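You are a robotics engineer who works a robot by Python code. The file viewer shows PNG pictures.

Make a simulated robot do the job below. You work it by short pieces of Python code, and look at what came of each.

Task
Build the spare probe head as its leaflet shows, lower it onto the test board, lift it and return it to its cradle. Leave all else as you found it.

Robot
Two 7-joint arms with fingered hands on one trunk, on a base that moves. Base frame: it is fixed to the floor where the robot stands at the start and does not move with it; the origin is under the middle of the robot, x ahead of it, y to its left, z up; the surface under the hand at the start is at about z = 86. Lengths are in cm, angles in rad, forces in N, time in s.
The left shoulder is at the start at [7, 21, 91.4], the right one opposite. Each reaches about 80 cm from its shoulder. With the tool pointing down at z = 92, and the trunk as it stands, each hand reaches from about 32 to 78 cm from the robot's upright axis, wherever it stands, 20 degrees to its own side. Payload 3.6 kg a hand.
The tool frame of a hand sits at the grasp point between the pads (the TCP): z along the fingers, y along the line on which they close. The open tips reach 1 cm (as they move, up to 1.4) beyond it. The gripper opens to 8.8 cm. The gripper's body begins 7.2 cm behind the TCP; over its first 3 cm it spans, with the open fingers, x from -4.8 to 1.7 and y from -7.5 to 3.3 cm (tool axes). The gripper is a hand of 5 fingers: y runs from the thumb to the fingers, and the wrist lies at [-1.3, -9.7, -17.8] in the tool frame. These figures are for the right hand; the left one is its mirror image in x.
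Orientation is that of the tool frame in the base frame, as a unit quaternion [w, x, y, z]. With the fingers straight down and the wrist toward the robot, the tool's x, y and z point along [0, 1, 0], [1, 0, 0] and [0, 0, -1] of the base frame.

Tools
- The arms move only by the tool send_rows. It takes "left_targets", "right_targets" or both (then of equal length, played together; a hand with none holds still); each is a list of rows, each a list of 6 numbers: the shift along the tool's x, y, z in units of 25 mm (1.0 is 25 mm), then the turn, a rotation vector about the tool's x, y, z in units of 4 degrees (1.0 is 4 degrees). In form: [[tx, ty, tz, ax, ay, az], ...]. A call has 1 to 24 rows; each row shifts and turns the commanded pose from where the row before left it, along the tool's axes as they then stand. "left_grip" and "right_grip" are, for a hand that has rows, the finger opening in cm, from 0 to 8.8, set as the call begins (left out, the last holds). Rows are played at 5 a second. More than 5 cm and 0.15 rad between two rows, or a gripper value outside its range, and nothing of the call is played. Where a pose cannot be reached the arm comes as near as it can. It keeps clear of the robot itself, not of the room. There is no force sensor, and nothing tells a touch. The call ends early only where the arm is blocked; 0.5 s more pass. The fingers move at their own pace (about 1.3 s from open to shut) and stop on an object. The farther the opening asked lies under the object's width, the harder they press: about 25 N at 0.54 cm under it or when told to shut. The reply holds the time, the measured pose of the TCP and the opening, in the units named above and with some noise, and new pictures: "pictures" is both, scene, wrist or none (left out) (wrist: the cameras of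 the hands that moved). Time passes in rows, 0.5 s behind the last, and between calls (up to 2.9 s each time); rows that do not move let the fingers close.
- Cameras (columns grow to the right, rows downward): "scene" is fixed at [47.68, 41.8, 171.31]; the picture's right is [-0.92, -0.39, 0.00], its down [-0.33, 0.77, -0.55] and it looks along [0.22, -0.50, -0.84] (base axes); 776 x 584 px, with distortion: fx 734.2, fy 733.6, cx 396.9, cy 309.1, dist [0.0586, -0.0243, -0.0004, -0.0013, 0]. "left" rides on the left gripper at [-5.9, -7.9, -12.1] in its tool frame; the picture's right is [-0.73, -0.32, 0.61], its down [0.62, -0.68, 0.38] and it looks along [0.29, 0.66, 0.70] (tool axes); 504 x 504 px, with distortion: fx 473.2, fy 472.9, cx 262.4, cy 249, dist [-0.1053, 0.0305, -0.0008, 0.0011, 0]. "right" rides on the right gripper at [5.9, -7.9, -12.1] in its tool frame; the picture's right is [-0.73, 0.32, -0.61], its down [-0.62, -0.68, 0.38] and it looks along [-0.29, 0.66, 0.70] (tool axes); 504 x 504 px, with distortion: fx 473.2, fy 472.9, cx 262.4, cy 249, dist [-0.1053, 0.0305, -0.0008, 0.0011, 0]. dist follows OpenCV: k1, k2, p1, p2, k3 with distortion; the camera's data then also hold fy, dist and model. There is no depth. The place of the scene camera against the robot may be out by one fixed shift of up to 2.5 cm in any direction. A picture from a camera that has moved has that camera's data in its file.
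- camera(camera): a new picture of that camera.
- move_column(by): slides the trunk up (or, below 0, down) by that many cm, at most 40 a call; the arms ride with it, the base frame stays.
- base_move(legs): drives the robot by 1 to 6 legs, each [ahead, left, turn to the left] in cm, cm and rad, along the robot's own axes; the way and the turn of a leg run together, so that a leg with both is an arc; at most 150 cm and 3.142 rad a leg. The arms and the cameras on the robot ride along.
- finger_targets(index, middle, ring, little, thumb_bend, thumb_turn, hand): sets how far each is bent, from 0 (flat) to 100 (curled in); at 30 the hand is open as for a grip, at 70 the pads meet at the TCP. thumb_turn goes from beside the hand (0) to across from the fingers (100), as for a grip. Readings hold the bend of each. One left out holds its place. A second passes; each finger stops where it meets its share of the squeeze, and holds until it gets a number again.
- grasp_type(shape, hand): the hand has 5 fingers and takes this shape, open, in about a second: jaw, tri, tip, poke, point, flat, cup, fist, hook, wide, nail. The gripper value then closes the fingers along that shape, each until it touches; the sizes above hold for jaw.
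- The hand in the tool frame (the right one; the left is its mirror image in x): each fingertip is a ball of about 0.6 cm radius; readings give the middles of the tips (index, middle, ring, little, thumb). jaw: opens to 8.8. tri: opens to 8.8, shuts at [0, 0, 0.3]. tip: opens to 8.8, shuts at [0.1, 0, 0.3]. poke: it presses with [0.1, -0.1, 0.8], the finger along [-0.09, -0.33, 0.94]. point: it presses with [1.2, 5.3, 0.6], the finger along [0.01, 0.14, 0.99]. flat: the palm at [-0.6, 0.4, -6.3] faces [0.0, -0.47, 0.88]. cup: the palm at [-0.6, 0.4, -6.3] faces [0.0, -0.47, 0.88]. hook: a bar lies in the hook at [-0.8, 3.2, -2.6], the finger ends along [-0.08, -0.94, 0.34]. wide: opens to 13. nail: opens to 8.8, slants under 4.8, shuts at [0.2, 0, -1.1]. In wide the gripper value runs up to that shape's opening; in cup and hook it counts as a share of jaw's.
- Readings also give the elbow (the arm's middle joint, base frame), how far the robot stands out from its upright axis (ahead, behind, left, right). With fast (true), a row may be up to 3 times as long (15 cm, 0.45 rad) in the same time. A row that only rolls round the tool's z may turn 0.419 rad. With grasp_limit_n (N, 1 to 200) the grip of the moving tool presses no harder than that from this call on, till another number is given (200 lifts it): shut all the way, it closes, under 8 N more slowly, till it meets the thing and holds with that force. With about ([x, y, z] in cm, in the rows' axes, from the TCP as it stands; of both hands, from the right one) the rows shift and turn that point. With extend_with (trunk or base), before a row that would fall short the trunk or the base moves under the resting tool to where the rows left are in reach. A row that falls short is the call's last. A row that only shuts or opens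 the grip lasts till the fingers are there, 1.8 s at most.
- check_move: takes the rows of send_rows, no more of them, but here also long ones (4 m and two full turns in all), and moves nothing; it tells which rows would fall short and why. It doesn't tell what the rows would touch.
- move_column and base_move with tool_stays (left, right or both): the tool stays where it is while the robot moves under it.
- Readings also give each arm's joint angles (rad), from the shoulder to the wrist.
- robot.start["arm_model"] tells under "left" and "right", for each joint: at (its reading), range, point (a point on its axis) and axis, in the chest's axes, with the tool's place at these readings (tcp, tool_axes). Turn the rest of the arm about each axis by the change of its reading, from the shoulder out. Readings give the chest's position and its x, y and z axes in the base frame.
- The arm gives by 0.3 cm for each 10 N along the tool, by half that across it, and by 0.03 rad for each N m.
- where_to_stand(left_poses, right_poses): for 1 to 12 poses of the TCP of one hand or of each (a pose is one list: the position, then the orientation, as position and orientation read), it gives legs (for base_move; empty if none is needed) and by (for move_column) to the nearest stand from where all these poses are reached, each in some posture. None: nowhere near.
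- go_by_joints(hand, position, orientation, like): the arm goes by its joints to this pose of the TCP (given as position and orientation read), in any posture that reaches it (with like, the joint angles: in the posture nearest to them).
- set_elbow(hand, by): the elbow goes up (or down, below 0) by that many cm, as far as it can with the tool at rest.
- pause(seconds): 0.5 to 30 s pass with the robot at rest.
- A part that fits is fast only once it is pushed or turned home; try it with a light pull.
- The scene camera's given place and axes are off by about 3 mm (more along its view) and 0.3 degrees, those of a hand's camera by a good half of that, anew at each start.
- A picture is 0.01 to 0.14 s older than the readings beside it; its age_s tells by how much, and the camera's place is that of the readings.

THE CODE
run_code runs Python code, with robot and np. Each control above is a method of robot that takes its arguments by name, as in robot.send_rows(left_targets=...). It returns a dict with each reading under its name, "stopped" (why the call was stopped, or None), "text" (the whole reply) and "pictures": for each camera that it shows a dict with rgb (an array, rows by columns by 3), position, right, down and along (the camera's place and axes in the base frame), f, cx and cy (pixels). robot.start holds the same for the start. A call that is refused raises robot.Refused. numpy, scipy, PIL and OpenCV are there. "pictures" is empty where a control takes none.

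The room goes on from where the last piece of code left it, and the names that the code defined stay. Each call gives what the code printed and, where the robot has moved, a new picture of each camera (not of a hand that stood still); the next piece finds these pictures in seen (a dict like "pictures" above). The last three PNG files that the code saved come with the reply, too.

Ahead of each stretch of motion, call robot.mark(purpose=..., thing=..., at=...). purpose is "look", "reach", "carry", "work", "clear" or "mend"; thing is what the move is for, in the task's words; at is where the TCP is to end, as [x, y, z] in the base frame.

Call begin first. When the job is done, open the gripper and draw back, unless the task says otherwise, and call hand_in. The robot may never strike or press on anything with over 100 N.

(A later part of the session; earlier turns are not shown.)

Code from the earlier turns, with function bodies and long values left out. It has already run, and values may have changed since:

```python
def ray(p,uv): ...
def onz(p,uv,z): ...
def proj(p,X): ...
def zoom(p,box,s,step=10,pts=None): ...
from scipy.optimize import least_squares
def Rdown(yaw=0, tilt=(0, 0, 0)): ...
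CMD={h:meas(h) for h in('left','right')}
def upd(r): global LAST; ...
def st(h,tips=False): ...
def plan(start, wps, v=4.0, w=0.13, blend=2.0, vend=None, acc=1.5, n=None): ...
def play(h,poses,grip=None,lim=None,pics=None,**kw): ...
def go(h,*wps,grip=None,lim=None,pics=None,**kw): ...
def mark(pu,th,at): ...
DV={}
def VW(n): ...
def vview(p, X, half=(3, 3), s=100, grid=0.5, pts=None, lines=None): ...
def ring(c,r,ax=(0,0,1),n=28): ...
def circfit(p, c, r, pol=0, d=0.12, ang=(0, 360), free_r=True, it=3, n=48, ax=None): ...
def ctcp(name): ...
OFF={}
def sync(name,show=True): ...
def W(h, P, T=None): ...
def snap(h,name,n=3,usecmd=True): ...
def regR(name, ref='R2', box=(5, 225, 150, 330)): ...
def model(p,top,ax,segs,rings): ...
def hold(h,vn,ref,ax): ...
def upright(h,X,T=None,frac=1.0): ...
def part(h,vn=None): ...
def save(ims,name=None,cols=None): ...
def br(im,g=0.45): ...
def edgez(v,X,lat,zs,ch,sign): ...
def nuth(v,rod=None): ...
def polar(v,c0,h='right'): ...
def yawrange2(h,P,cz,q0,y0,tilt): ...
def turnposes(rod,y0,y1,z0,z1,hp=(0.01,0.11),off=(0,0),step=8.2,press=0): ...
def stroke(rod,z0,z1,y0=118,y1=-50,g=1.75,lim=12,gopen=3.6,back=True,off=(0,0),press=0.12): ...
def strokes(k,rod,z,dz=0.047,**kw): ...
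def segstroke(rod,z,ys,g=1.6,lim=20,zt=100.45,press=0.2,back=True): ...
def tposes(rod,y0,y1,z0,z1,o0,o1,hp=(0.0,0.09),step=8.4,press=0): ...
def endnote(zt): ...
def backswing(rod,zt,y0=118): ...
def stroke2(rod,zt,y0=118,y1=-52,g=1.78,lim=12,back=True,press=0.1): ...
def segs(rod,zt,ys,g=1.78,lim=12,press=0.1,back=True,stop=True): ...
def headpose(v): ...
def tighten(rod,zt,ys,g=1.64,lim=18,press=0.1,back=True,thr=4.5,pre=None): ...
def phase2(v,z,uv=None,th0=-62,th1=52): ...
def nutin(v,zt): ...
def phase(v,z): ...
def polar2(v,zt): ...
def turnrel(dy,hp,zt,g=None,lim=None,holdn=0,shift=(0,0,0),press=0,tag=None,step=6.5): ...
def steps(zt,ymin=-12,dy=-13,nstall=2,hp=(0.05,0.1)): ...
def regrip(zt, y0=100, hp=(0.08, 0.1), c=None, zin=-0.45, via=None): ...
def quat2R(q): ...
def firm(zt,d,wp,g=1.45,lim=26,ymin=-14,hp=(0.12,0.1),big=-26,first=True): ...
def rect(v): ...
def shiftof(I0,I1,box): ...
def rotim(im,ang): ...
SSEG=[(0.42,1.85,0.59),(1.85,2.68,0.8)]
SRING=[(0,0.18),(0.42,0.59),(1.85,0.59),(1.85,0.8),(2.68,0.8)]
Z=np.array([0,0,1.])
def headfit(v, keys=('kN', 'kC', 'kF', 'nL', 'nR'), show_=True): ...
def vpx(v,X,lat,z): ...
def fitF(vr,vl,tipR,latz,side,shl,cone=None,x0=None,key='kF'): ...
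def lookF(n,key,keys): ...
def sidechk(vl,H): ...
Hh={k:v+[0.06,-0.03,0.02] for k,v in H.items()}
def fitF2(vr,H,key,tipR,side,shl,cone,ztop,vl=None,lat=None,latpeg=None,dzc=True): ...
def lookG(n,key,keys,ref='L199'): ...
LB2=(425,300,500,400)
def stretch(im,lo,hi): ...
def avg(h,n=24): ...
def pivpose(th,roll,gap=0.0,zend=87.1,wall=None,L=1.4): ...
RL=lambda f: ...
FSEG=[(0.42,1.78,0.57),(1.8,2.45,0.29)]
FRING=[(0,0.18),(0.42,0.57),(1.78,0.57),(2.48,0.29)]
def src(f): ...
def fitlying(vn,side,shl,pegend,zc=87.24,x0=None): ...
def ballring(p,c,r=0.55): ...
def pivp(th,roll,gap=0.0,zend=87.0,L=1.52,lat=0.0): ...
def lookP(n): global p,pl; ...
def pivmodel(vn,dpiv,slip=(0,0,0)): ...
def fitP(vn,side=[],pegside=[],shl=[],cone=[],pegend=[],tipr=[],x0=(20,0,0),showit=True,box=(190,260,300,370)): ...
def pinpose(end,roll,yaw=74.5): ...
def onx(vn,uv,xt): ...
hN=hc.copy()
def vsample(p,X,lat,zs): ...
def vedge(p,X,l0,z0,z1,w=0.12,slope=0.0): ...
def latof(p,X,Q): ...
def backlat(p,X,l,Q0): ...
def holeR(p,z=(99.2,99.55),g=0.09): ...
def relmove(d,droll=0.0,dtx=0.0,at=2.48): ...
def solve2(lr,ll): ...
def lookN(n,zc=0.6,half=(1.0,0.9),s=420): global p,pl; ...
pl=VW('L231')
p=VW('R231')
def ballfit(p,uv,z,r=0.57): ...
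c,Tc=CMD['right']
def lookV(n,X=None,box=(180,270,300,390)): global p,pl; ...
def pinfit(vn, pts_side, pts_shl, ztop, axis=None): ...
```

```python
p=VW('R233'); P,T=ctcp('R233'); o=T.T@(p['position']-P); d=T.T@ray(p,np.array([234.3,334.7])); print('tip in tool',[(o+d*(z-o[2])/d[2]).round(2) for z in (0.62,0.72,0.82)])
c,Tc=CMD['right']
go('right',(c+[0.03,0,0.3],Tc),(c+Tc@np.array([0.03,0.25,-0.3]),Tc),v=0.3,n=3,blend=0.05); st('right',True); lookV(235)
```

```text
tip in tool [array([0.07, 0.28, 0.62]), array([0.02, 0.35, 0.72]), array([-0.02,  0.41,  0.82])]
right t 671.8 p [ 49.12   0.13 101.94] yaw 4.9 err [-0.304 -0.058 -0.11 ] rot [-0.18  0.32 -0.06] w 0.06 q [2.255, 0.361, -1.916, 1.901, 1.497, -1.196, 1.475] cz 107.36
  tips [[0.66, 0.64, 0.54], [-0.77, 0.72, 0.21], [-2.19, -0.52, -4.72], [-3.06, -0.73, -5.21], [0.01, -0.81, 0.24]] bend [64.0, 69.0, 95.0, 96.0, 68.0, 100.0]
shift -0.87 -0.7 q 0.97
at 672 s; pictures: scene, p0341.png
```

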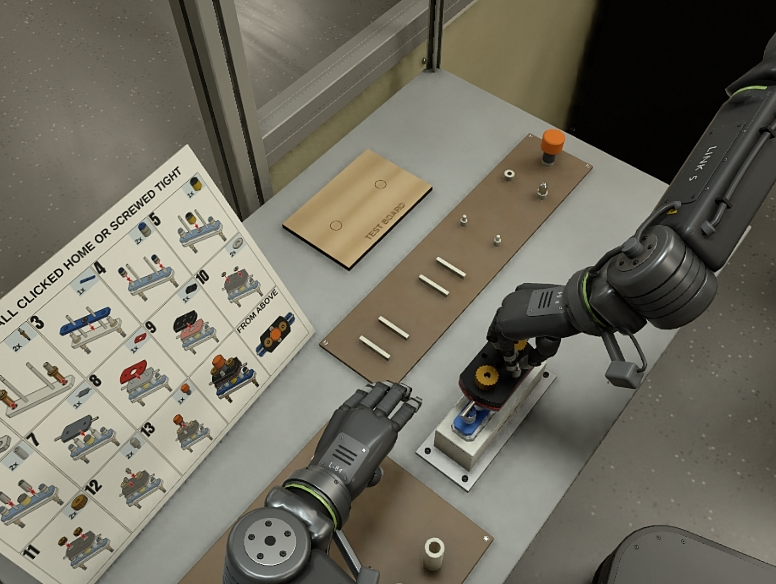

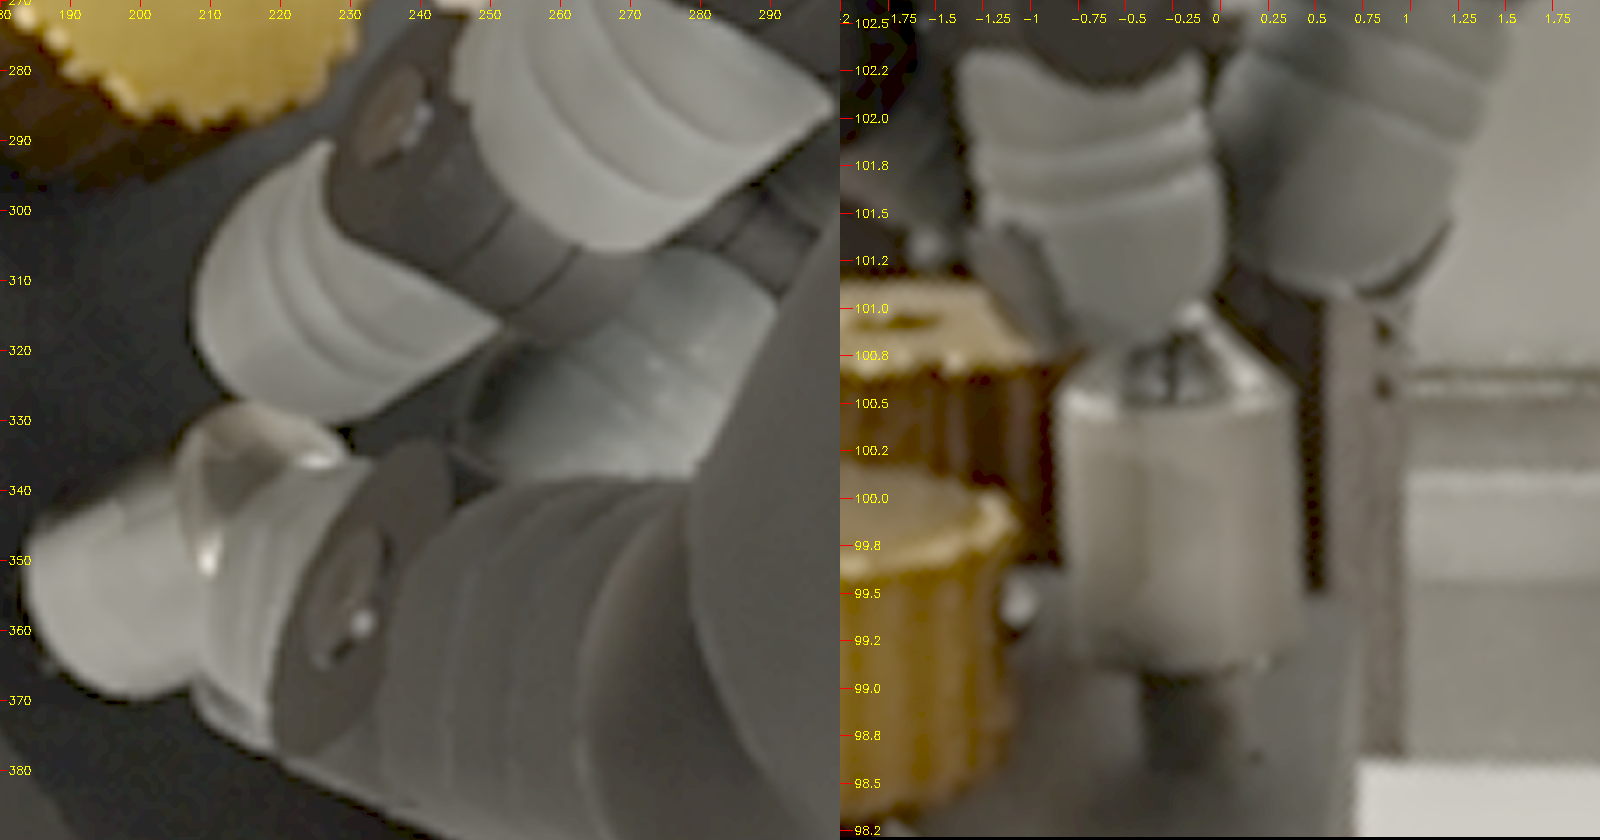

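```python
play('right',[CMD['right']],grip=2.6); st('right',True)
play('right',[CMD['right']]*4,grip=0.3); st('right',True)
lookV(236)
```

```text
right t 672.8 p [ 49.12   0.13 101.94] yaw 4.9 err [-0.304 -0.058 -0.11 ] rot [-0.18  0.32 -0.06] w 2.65 q [2.255, 0.361, -1.918, 1.901, 1.497, -1.196, 1.475] cz 107.36
  tips [[0.69, 1.84, 0.31], [-0.84, 1.91, 0.26], [-2.19, -0.52, -4.72], [-3.06, -0.73, -5.21], [0.02, -1.88, 0.15]] bend [58.0, 58.0, 95.0, 96.0, 58.0, 100.0]
right t 675.0 p [ 49.12   0.13 101.94] yaw 4.9 err [-0.304 -0.058 -0.11 ] rot [-0.18  0.32 -0.06] w 0.31 q [2.255, 0.361, -1.918, 1.901, 1.497, -1.196, 1.475] cz 107.36
  tips [[0.72, 0.65, 0.29], [-0.7, 0.72, 0.22], [-2.19, -0.52, -4.72], [-3.07, -0.69, -5.23], [0.03, -0.67, 0.21]] bend [69.0, 69.0, 96.0, 97.0, 68.0, 100.0]
shift -0.82 -0.62 q 0.96
at 675 s; pictures: scene, p0342.png
```

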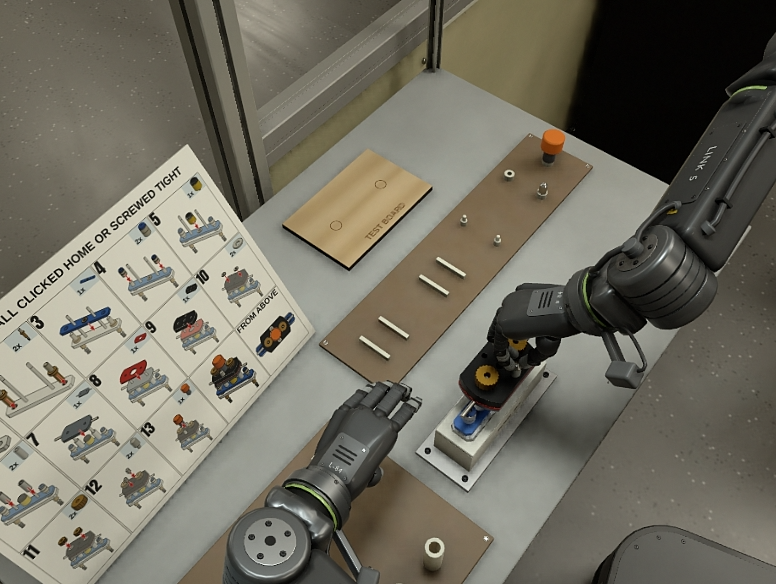

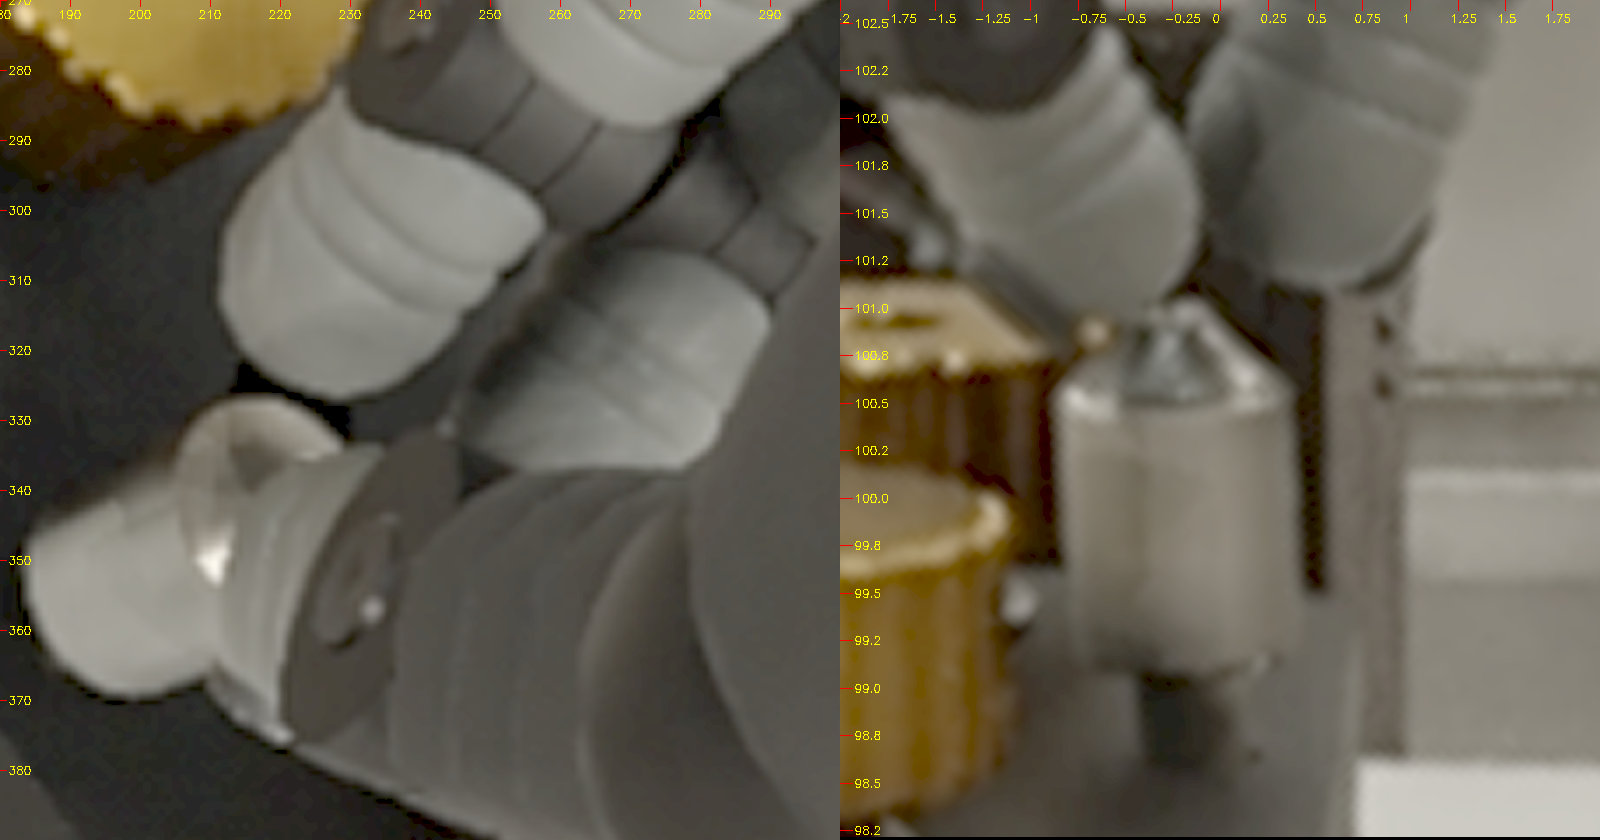

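```python
c,Tc=CMD['right']; cP=c+Tc@np.array([-0.03,-0.13,0]); mark('work','steel fitting, press home',cP+[0,0,-2.0])
play('right',[(cP+[0,0,-z],Tc) for z in (0.3,0.6,0.8,1.0)]); st('right',True); lookV(237)
```

```text
right t 676.1 p [ 49.06   0.26 101.3 ] yaw 4.9 err [-0.237  0.113  0.25 ] rot [-0.17  0.15 -0.06] w 0.32 q [2.26, 0.354, -1.939, 1.915, 1.487, -1.176, 1.497] cz 107.36
  tips [[0.72, 0.65, 0.29], [-0.75, 0.8, 0.3], [-2.01, -0.58, -4.58], [-3.07, -0.69, -5.23], [0.0, -0.89, 0.19]] bend [69.0, 68.0, 95.0, 96.0, 68.0, 100.0]
shift -1.36 -0.23 q 0.97
at 676 s; pictures: scene, right, p0343.png
```

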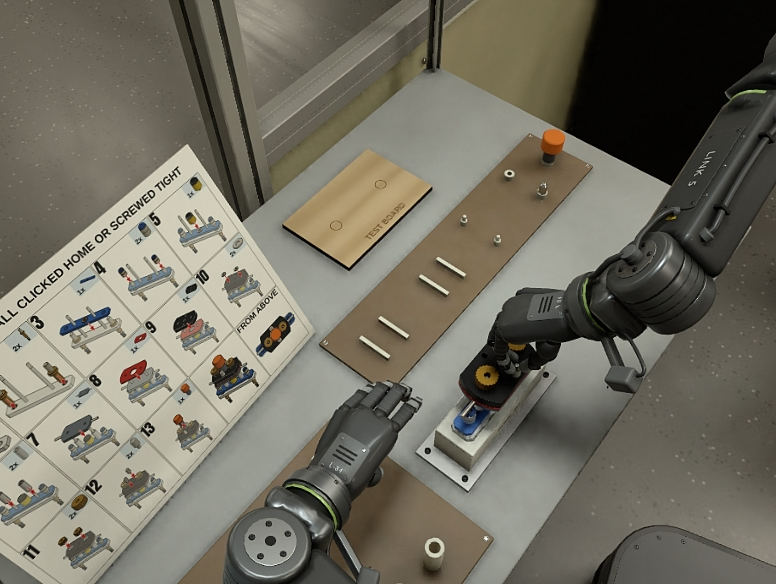

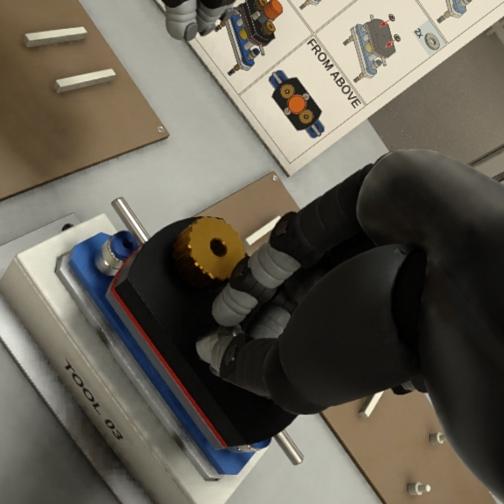

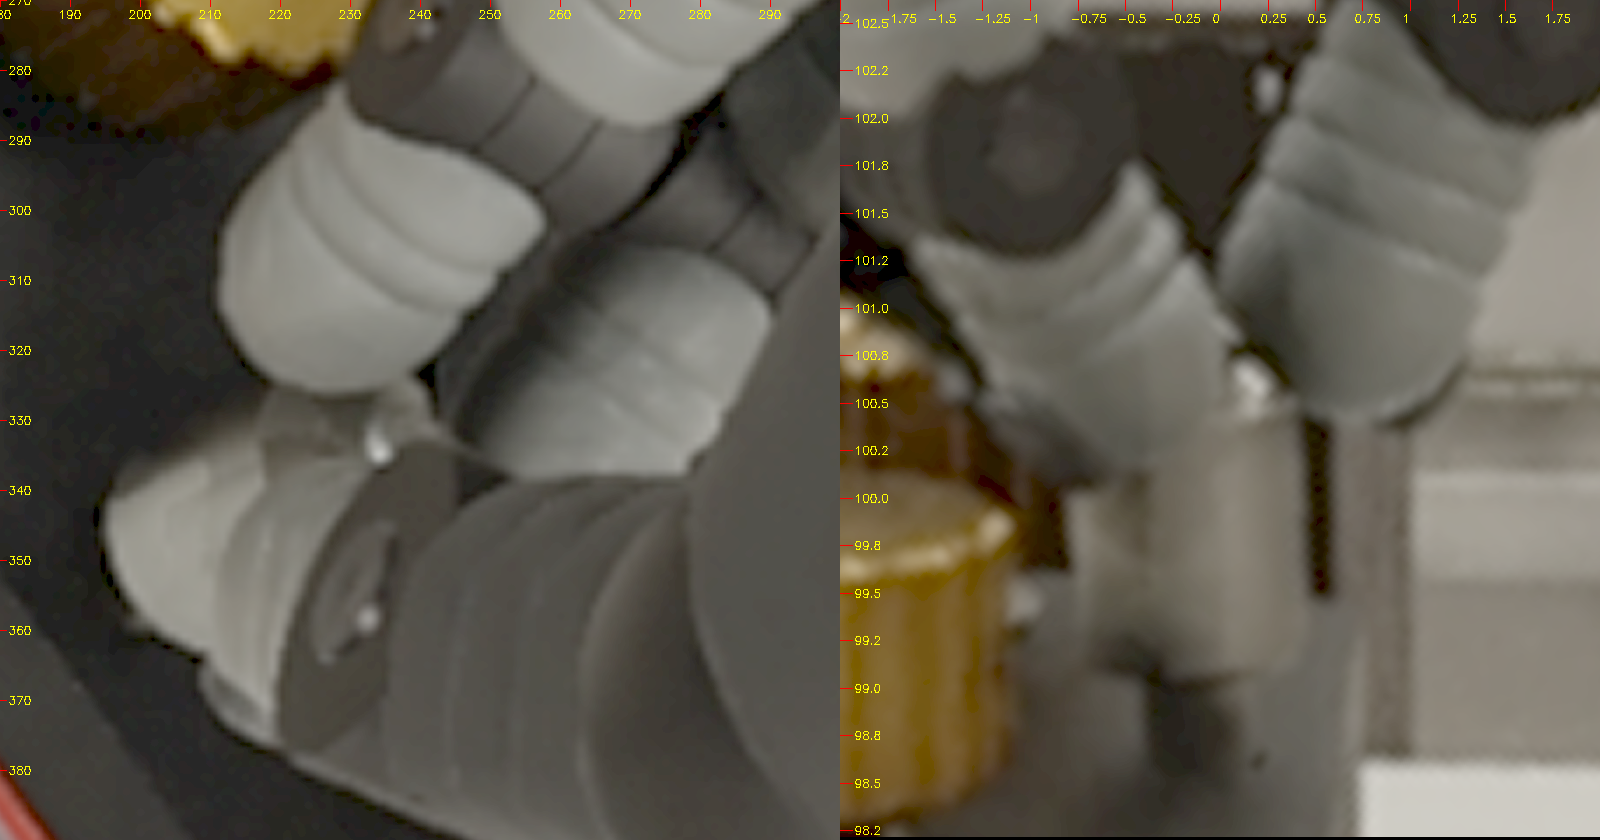

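```python
play('right',[(cP+[-0.02,0,-z],Tc) for z in (1.2,1.4,1.6)]); st('right',True); lookV(238)
```

```text
right t 677.3 p [ 48.98   0.3  100.59] yaw 4.9 err [-0.297  0.153  0.14 ] rot [-0.17  0.15 -0.06] w 0.34 q [2.248, 0.351, -1.946, 1.922, 1.47, -1.171, 1.513] cz 107.35
  tips [[0.72, 0.78, 0.38], [-0.75, 0.8, 0.3], [-2.01, -0.58, -4.58], [-3.07, -0.69, -5.23], [0.04, -1.04, 0.25]] bend [66.0, 68.0, 95.0, 96.0, 68.0, 100.0]
shift -1.43 -0.34 q 0.96
at 677 s; pictures: scene, right, p0344.png
```

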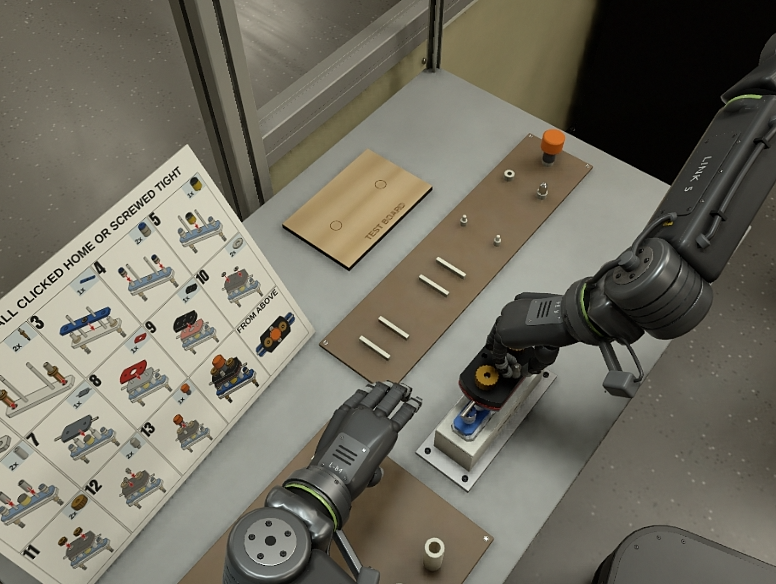

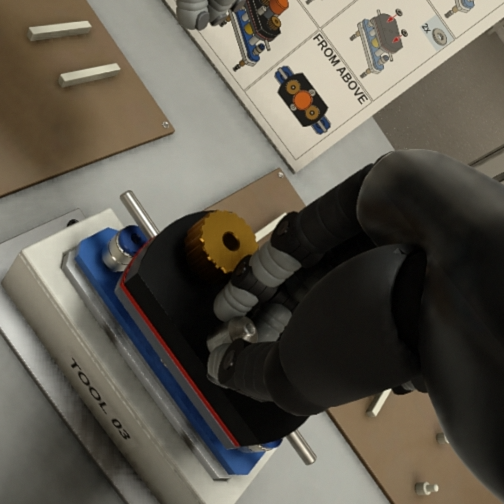

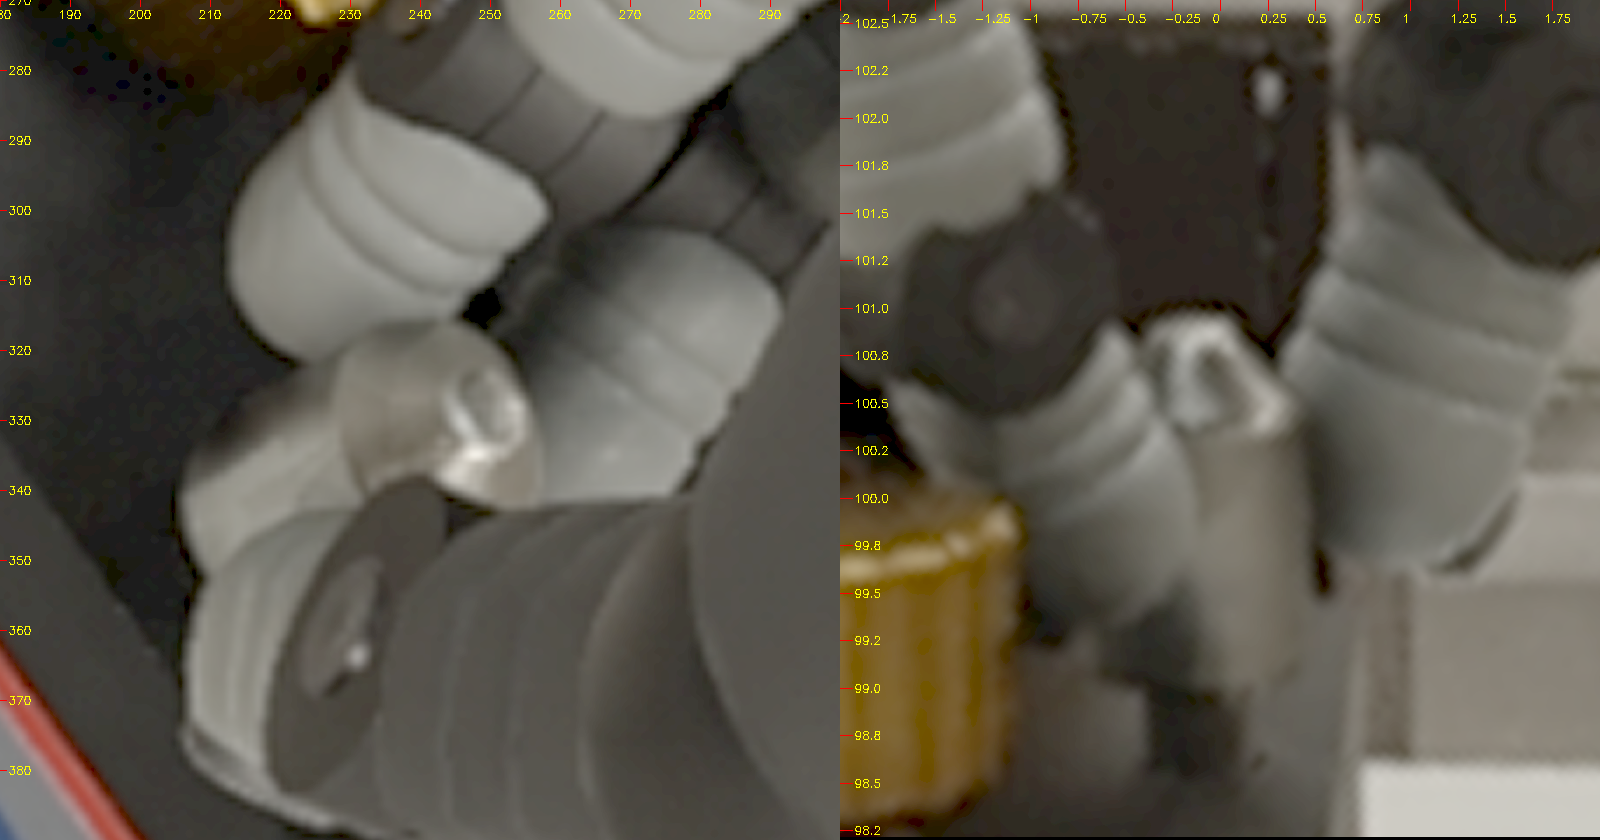

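```python
c,Tc=CMD['right']; mark('clear','first steel fitting',c+[0,0,2.8])
play('right',[(c+[0,0,0.05],Tc)]*2,grip=1.15); st('right',True)
tip2=np.array([55.63,-37.72,89.4]); T2=Rdown(30); OFF['right']=(np.array([-0.33,0.05,0.15]),np.eye(3)); Vc=np.array([0,0.15,0.25])
pre=W('right',tip2+[0,0,1.5]-T2@Vc,T2)
mark('reach','second steel fitting',tip2+[0,0,-0.45])
c,Tc=CMD['right']; ps=plan(CMD['right'],[(c+[0,0,1.8],Tc),(c+[0.3,-0.5,3.6],Tc),(np.array([52.5,-10,103.5]),Rdown(12)),(pre[0]+[0,1,5],T2),pre],v=4.0,acc=1.0,blend=3)
print(len(ps),[p_[0].round(1) for p_ in ps[:5]])
play('right',ps[:3]); play('right',ps[3:],grip=2.3); st('right',True)
snap('right','R239',10); snap('left','L239',10,usecmd=False); regR('L239',ref='L199',box=LB2); DV['R239']=DV['R191'].copy(); p=VW('R239'); pl=VW('L239')
save([br(zoom(p,(160,280,280,400),7,10,pts=proj(p,model(p,tip2,Z,SSEG,SRING))),0.6),br(vview(pl,Hh['kN']+[0,0,1.8],(2,2.2),190,0.25),0.45)])
```

```text
right t 678.3 p [ 48.96   0.11 100.56] yaw 4.9 err [-0.317 -0.037  0.06 ] rot [-0.18  0.32 -0.06] w 1.12 q [2.25, 0.354, -1.946, 1.925, 1.47, -1.171, 1.513] cz 107.35
  tips [[0.72, 1.22, 0.46], [-0.67, 1.23, 0.23], [-2.01, -0.58, -4.58], [-3.07, -0.69, -5.23], [-0.04, -1.38, 0.27]] bend [64.0, 64.0, 95.0, 96.0, 65.0, 100.0]
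17 [array([ 49.3,   0.1, 101.3]), array([ 49.4,  -0.1, 103.2]), array([ 50.2,  -2.2, 104. ]), array([ 51.2,  -5.9, 103.8]), array([ 52.3,  -9.6, 103.4])]
right t 683.2 p [ 55.42 -37.56  91.01] yaw 29.9 err [-0.41   0.285  0.01 ] rot [ 0.06  0.1  -0.1 ] w 2.05 q [1.977, 1.246, -2.033, 1.578, 1.873, -0.866, -0.295] cz 107.18
  tips [[0.65, 1.8, 0.37], [-0.66, 1.71, 0.35], [-2.01, -0.58, -4.58], [-3.07, -0.69, -5.23], [0.04, -1.77, 0.31]] bend [59.0, 60.0, 95.0, 96.0, 61.0, 100.0]
shift -0.29 0.71 q 0.97
at 683 s; pictures: scene, right, p0345.png
```

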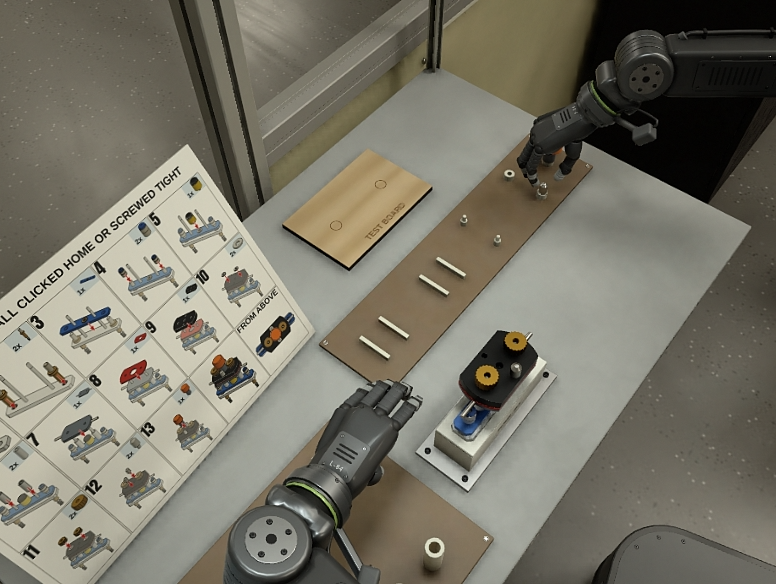

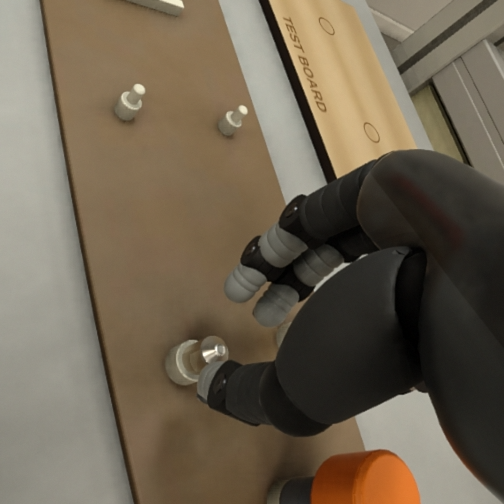

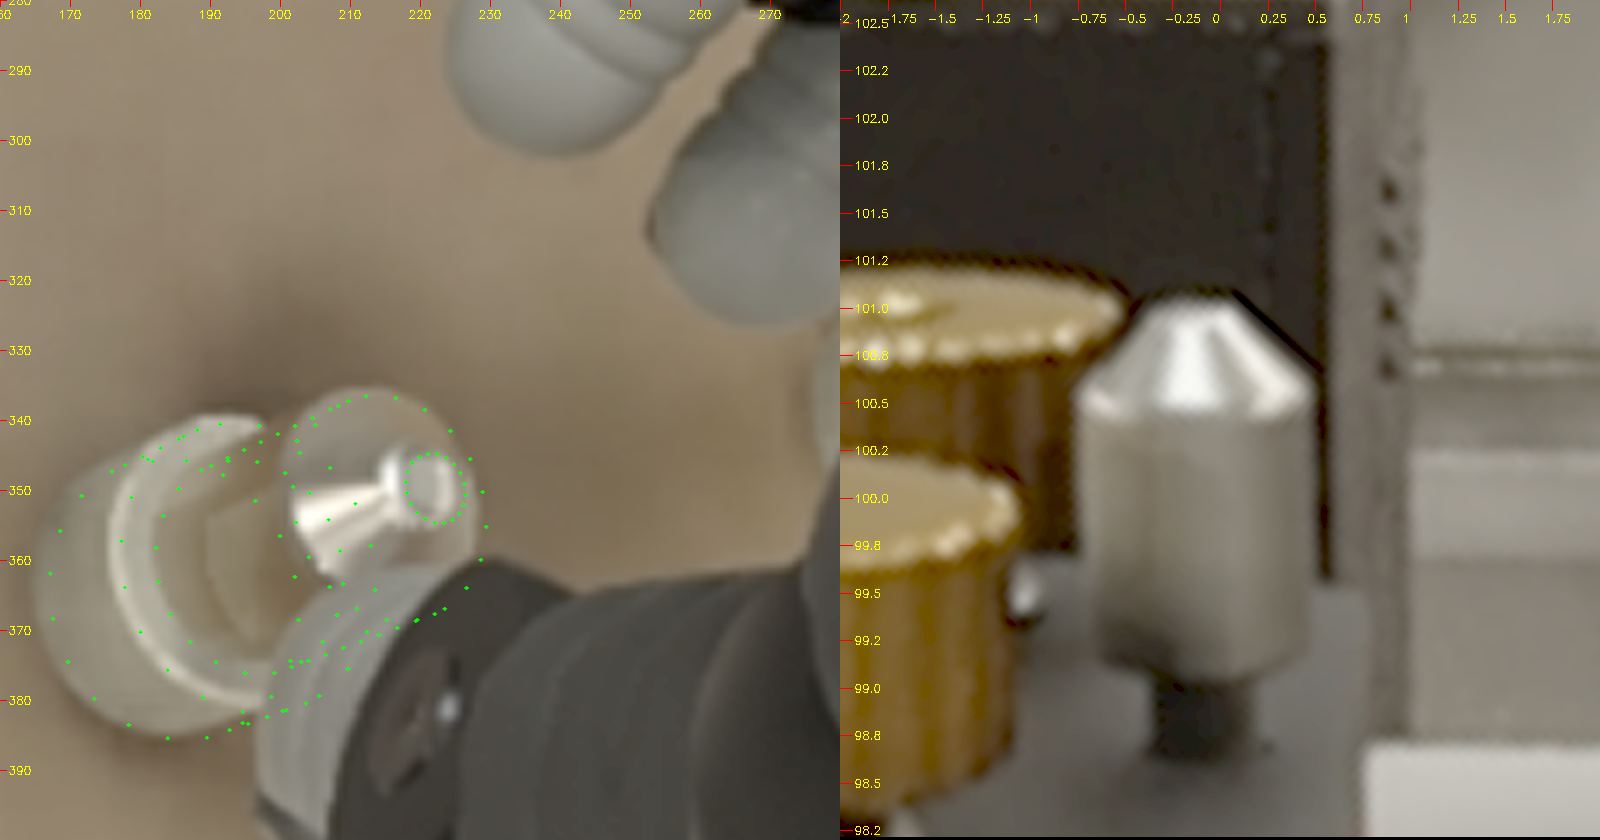

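```python
sync('R239'); tip2=onz(p,np.array([220.5,348.9]),89.4); print(tip2)
g=W('right',tip2+[0,0,-0.72]-T2@np.array([0,0.15,0.28]),T2)
go('right',(g[0]+[0,0,0.9],g[1]),g,v=0.9,blend=0.4,grip=1.7,lim=8); st('right')
play('right',[CMD['right']]*2,grip=0.55); st('right',True)
snap('right','R240',8); DV['R240']=DV['R191'].copy(); p=VW('R240')
save([br(zoom(p,(180,280,300,400),7,10,pts=proj(p,model(p,tip2,Z,SSEG,SRING))),0.6)])
```

```text
R239 tcp [ 55.419 -37.611  91.034] yaw 29.8 off [-0.411  0.234  0.034] [ 0.06 -0.02 -0.21] reading-cam [ 0.001  0.051 -0.024]
[ 55.581 -37.665  89.4  ]
right t 684.2 p [ 55.61 -37.88  89.03] yaw 29.7 err [-0.252  0.093  0.104] rot [ 0.18  0.18 -0.47] w 1.66 q [1.929, 1.248, -2.037, 1.574, 1.869, -0.819, -0.311] cz 107.18
right t 685.6 p [ 55.59 -37.87  89.03] yaw 29.7 err [-0.272  0.103  0.104] rot [ 0.18  0.18 -0.47] w 0.82 q [1.929, 1.248, -2.037, 1.574, 1.869, -0.819, -0.311] cz 107.18
  tips [[0.73, 0.86, 0.37], [-0.82, 0.81, 0.19], [-1.97, -0.56, -5.15], [-2.94, -0.7, -5.69], [0.01, -0.77, 0.12]] bend [68.0, 68.0, 99.0, 100.0, 67.0, 100.0]
at 686 s; pictures: scene, right, p0346.png
```

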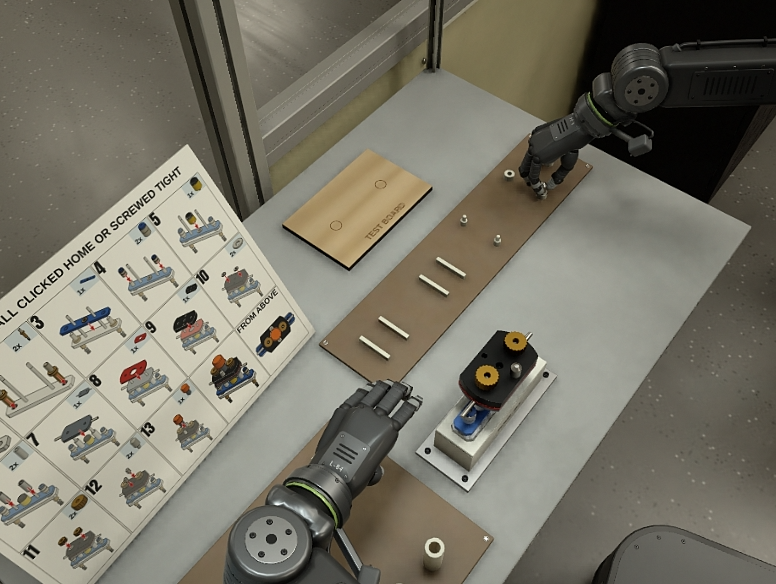

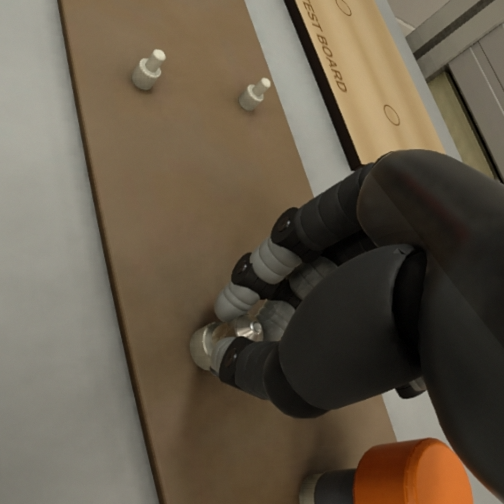

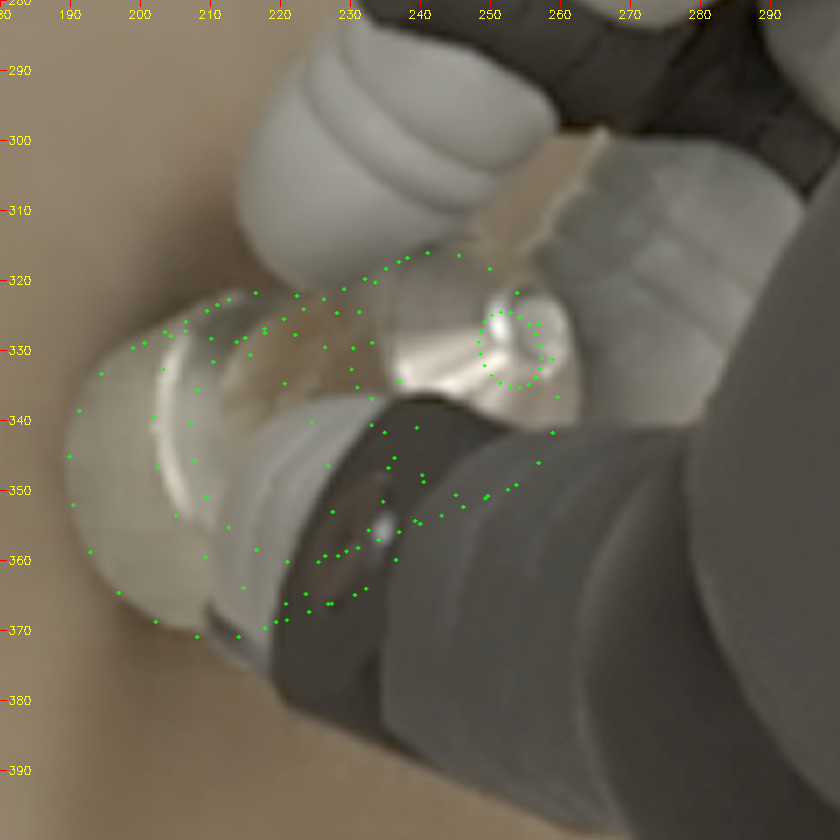

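```python
sync('R240'); t=onz(p,np.array([255.7,327.5]),89.42); b=tip2+[-0.01,0.02,-2.1]; a=(t-b)/np.linalg.norm(t-b); hold('right','R240',t,a)
kF=np.array([52.90,-0.63,98.6]); Tk=Rdown(-15.5); OFFk=(np.array([-0.33,0.0,0.2]),np.eye(3))
c,Tc=CMD['right']; OFF['right']=OFFk; tg=upright('right',kF+[0,0,2.48+0.55],Tk,frac=0.6)
mark('carry','second steel fitting to the far hole',tg[0])
ps=[(c+[0,0,z],Tc) for z in (0.2,0.55,1.1)]+plan((c+[0,0,1.1],Tc),[(c+[0,0,5],Tc),(np.array([55.,-10,103.3]),Rdown(-5)),(tg[0]+[0,0,2.2],tg[1]),tg],v=3.2,acc=0.9,blend=3)
play('right',ps); st('right',True)
snap('right','R241',12); snap('left','L241',12,usecmd=False); regR('L241',ref='L199',box=LB2); DV['R241']=DV['R191'].copy(); p=VW('R241'); pl=VW('L241')
t,a=part('right','R241'); print(t,a)
save([br(zoom(p,(185,295,280,380),10,10,pts=proj(p,np.r_[model(p,t,a,FSEG,FRING),ring(kF,0.32,n=16)])),0.42),br(vview(pl,Hh['kF']+[0,0,1.6],(1.8,2.0),210,0.25),0.45)])
```

```text
R240 tcp [ 55.445 -37.767  88.952] yaw 29.8 off [-0.417  0.207  0.026] [ 0.15  0.02 -0.4 ] reading-cam [ 0.145 -0.103  0.078]
held (array([-0.029,  0.298, -0.468]), array([-0.033,  0.061, -0.998]))
right t 691.2 p [ 52.56  -0.56 101.1 ] yaw -15.5 err [-0.404 -0.024  0.149] rot [ 0.05  0.21 -0.03] w 0.77 q [2.337, 0.176, -2.101, 1.74, 1.587, -1.232, 1.737] cz 107.39
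  tips [[0.73, 0.79, 0.29], [-0.68, 0.82, 0.3], [-2.15, -0.43, -5.48], [-3.14, -0.5, -5.93], [0.01, -0.77, 0.12]] bend [69.0, 67.0, 100.0, 100.0, 67.0, 100.0]
shift -1.03 -0.81 q 0.98
[ 52.772  -0.542 101.523] [ 0.021 -0.019  1.   ]
at 691 s; pictures: scene, right, p0347.png
```

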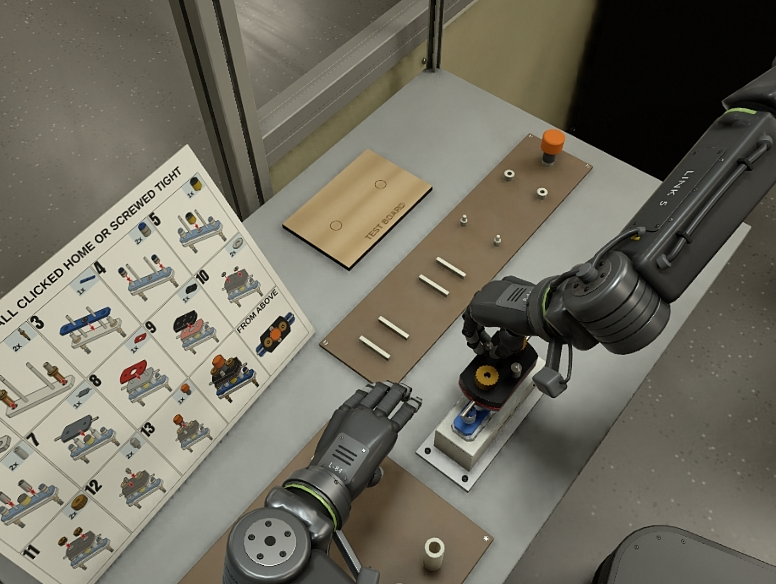

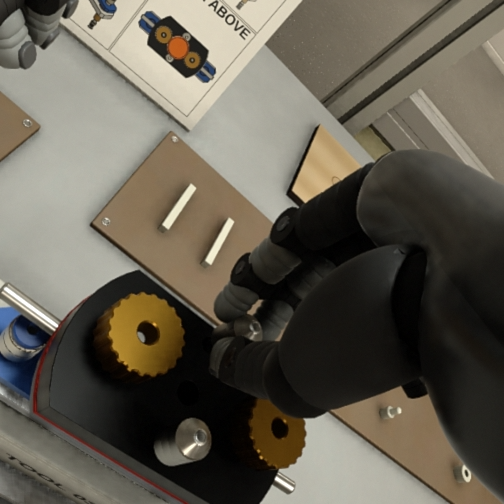

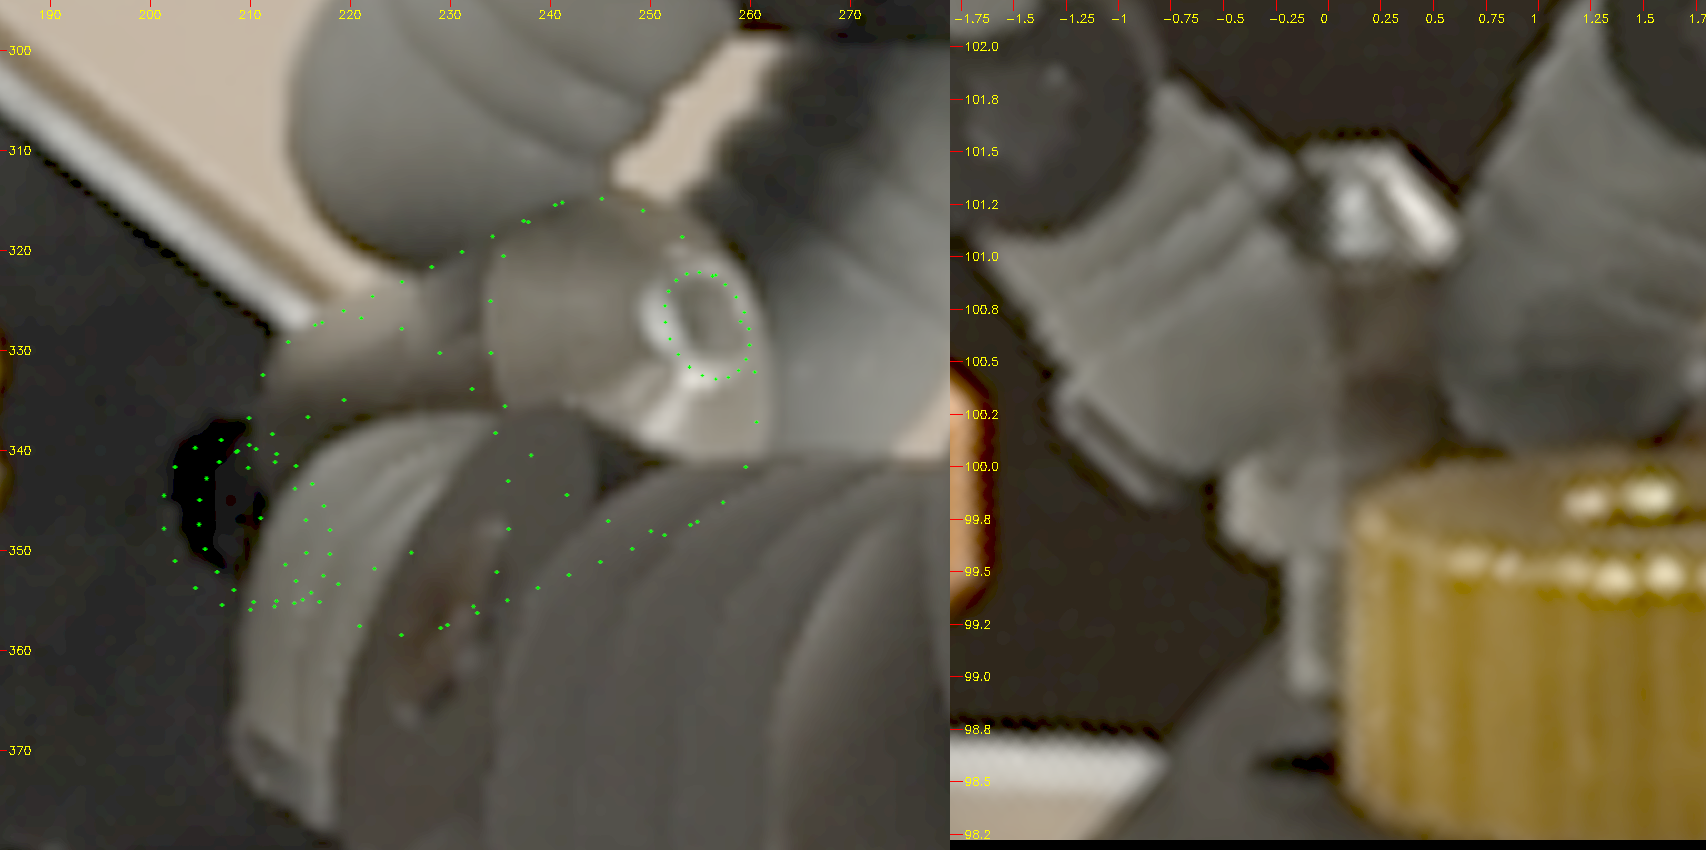

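```python
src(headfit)
H=headfit('R241',['kC','nL','nR']); print(H['kF'])
hc,r=circfit(p,H['kF'],0.32,d=0.08,pol=1); print('direct',hc,r)
save([br(zoom(p,(195,305,270,360),14,5),0.3),br(zoom(p,(195,325,225,360),22,5,pts=proj(p,ring(H['kF'],0.33,n=24))),0.22)])
```

```text
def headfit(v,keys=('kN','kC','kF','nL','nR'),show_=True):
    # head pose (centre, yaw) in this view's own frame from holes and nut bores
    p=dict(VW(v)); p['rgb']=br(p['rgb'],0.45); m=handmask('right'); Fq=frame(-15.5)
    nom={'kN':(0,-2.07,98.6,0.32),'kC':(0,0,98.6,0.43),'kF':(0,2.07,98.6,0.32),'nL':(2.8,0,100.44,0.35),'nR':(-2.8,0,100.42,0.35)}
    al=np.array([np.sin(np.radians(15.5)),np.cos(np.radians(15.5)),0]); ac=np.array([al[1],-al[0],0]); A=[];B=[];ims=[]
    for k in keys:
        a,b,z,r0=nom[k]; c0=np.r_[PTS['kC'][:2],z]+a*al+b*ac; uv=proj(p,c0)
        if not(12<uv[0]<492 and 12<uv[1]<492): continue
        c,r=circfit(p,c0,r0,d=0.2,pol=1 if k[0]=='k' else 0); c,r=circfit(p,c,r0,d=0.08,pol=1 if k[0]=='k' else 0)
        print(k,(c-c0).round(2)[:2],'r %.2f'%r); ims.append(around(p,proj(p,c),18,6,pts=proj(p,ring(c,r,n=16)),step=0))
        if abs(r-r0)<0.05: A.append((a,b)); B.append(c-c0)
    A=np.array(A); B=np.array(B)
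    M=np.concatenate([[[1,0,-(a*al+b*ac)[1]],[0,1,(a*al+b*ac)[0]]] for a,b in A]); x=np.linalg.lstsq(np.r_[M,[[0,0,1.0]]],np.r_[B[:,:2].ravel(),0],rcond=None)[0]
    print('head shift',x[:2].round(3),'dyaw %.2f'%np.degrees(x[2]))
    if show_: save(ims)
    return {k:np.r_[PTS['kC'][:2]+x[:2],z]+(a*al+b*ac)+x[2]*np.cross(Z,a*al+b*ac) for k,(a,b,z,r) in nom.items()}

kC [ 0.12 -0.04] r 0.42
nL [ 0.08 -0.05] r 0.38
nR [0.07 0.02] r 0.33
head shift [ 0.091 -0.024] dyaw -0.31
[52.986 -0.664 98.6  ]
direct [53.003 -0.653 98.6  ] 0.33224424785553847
at 691 s; pictures: p0348.png, p0349.png
```

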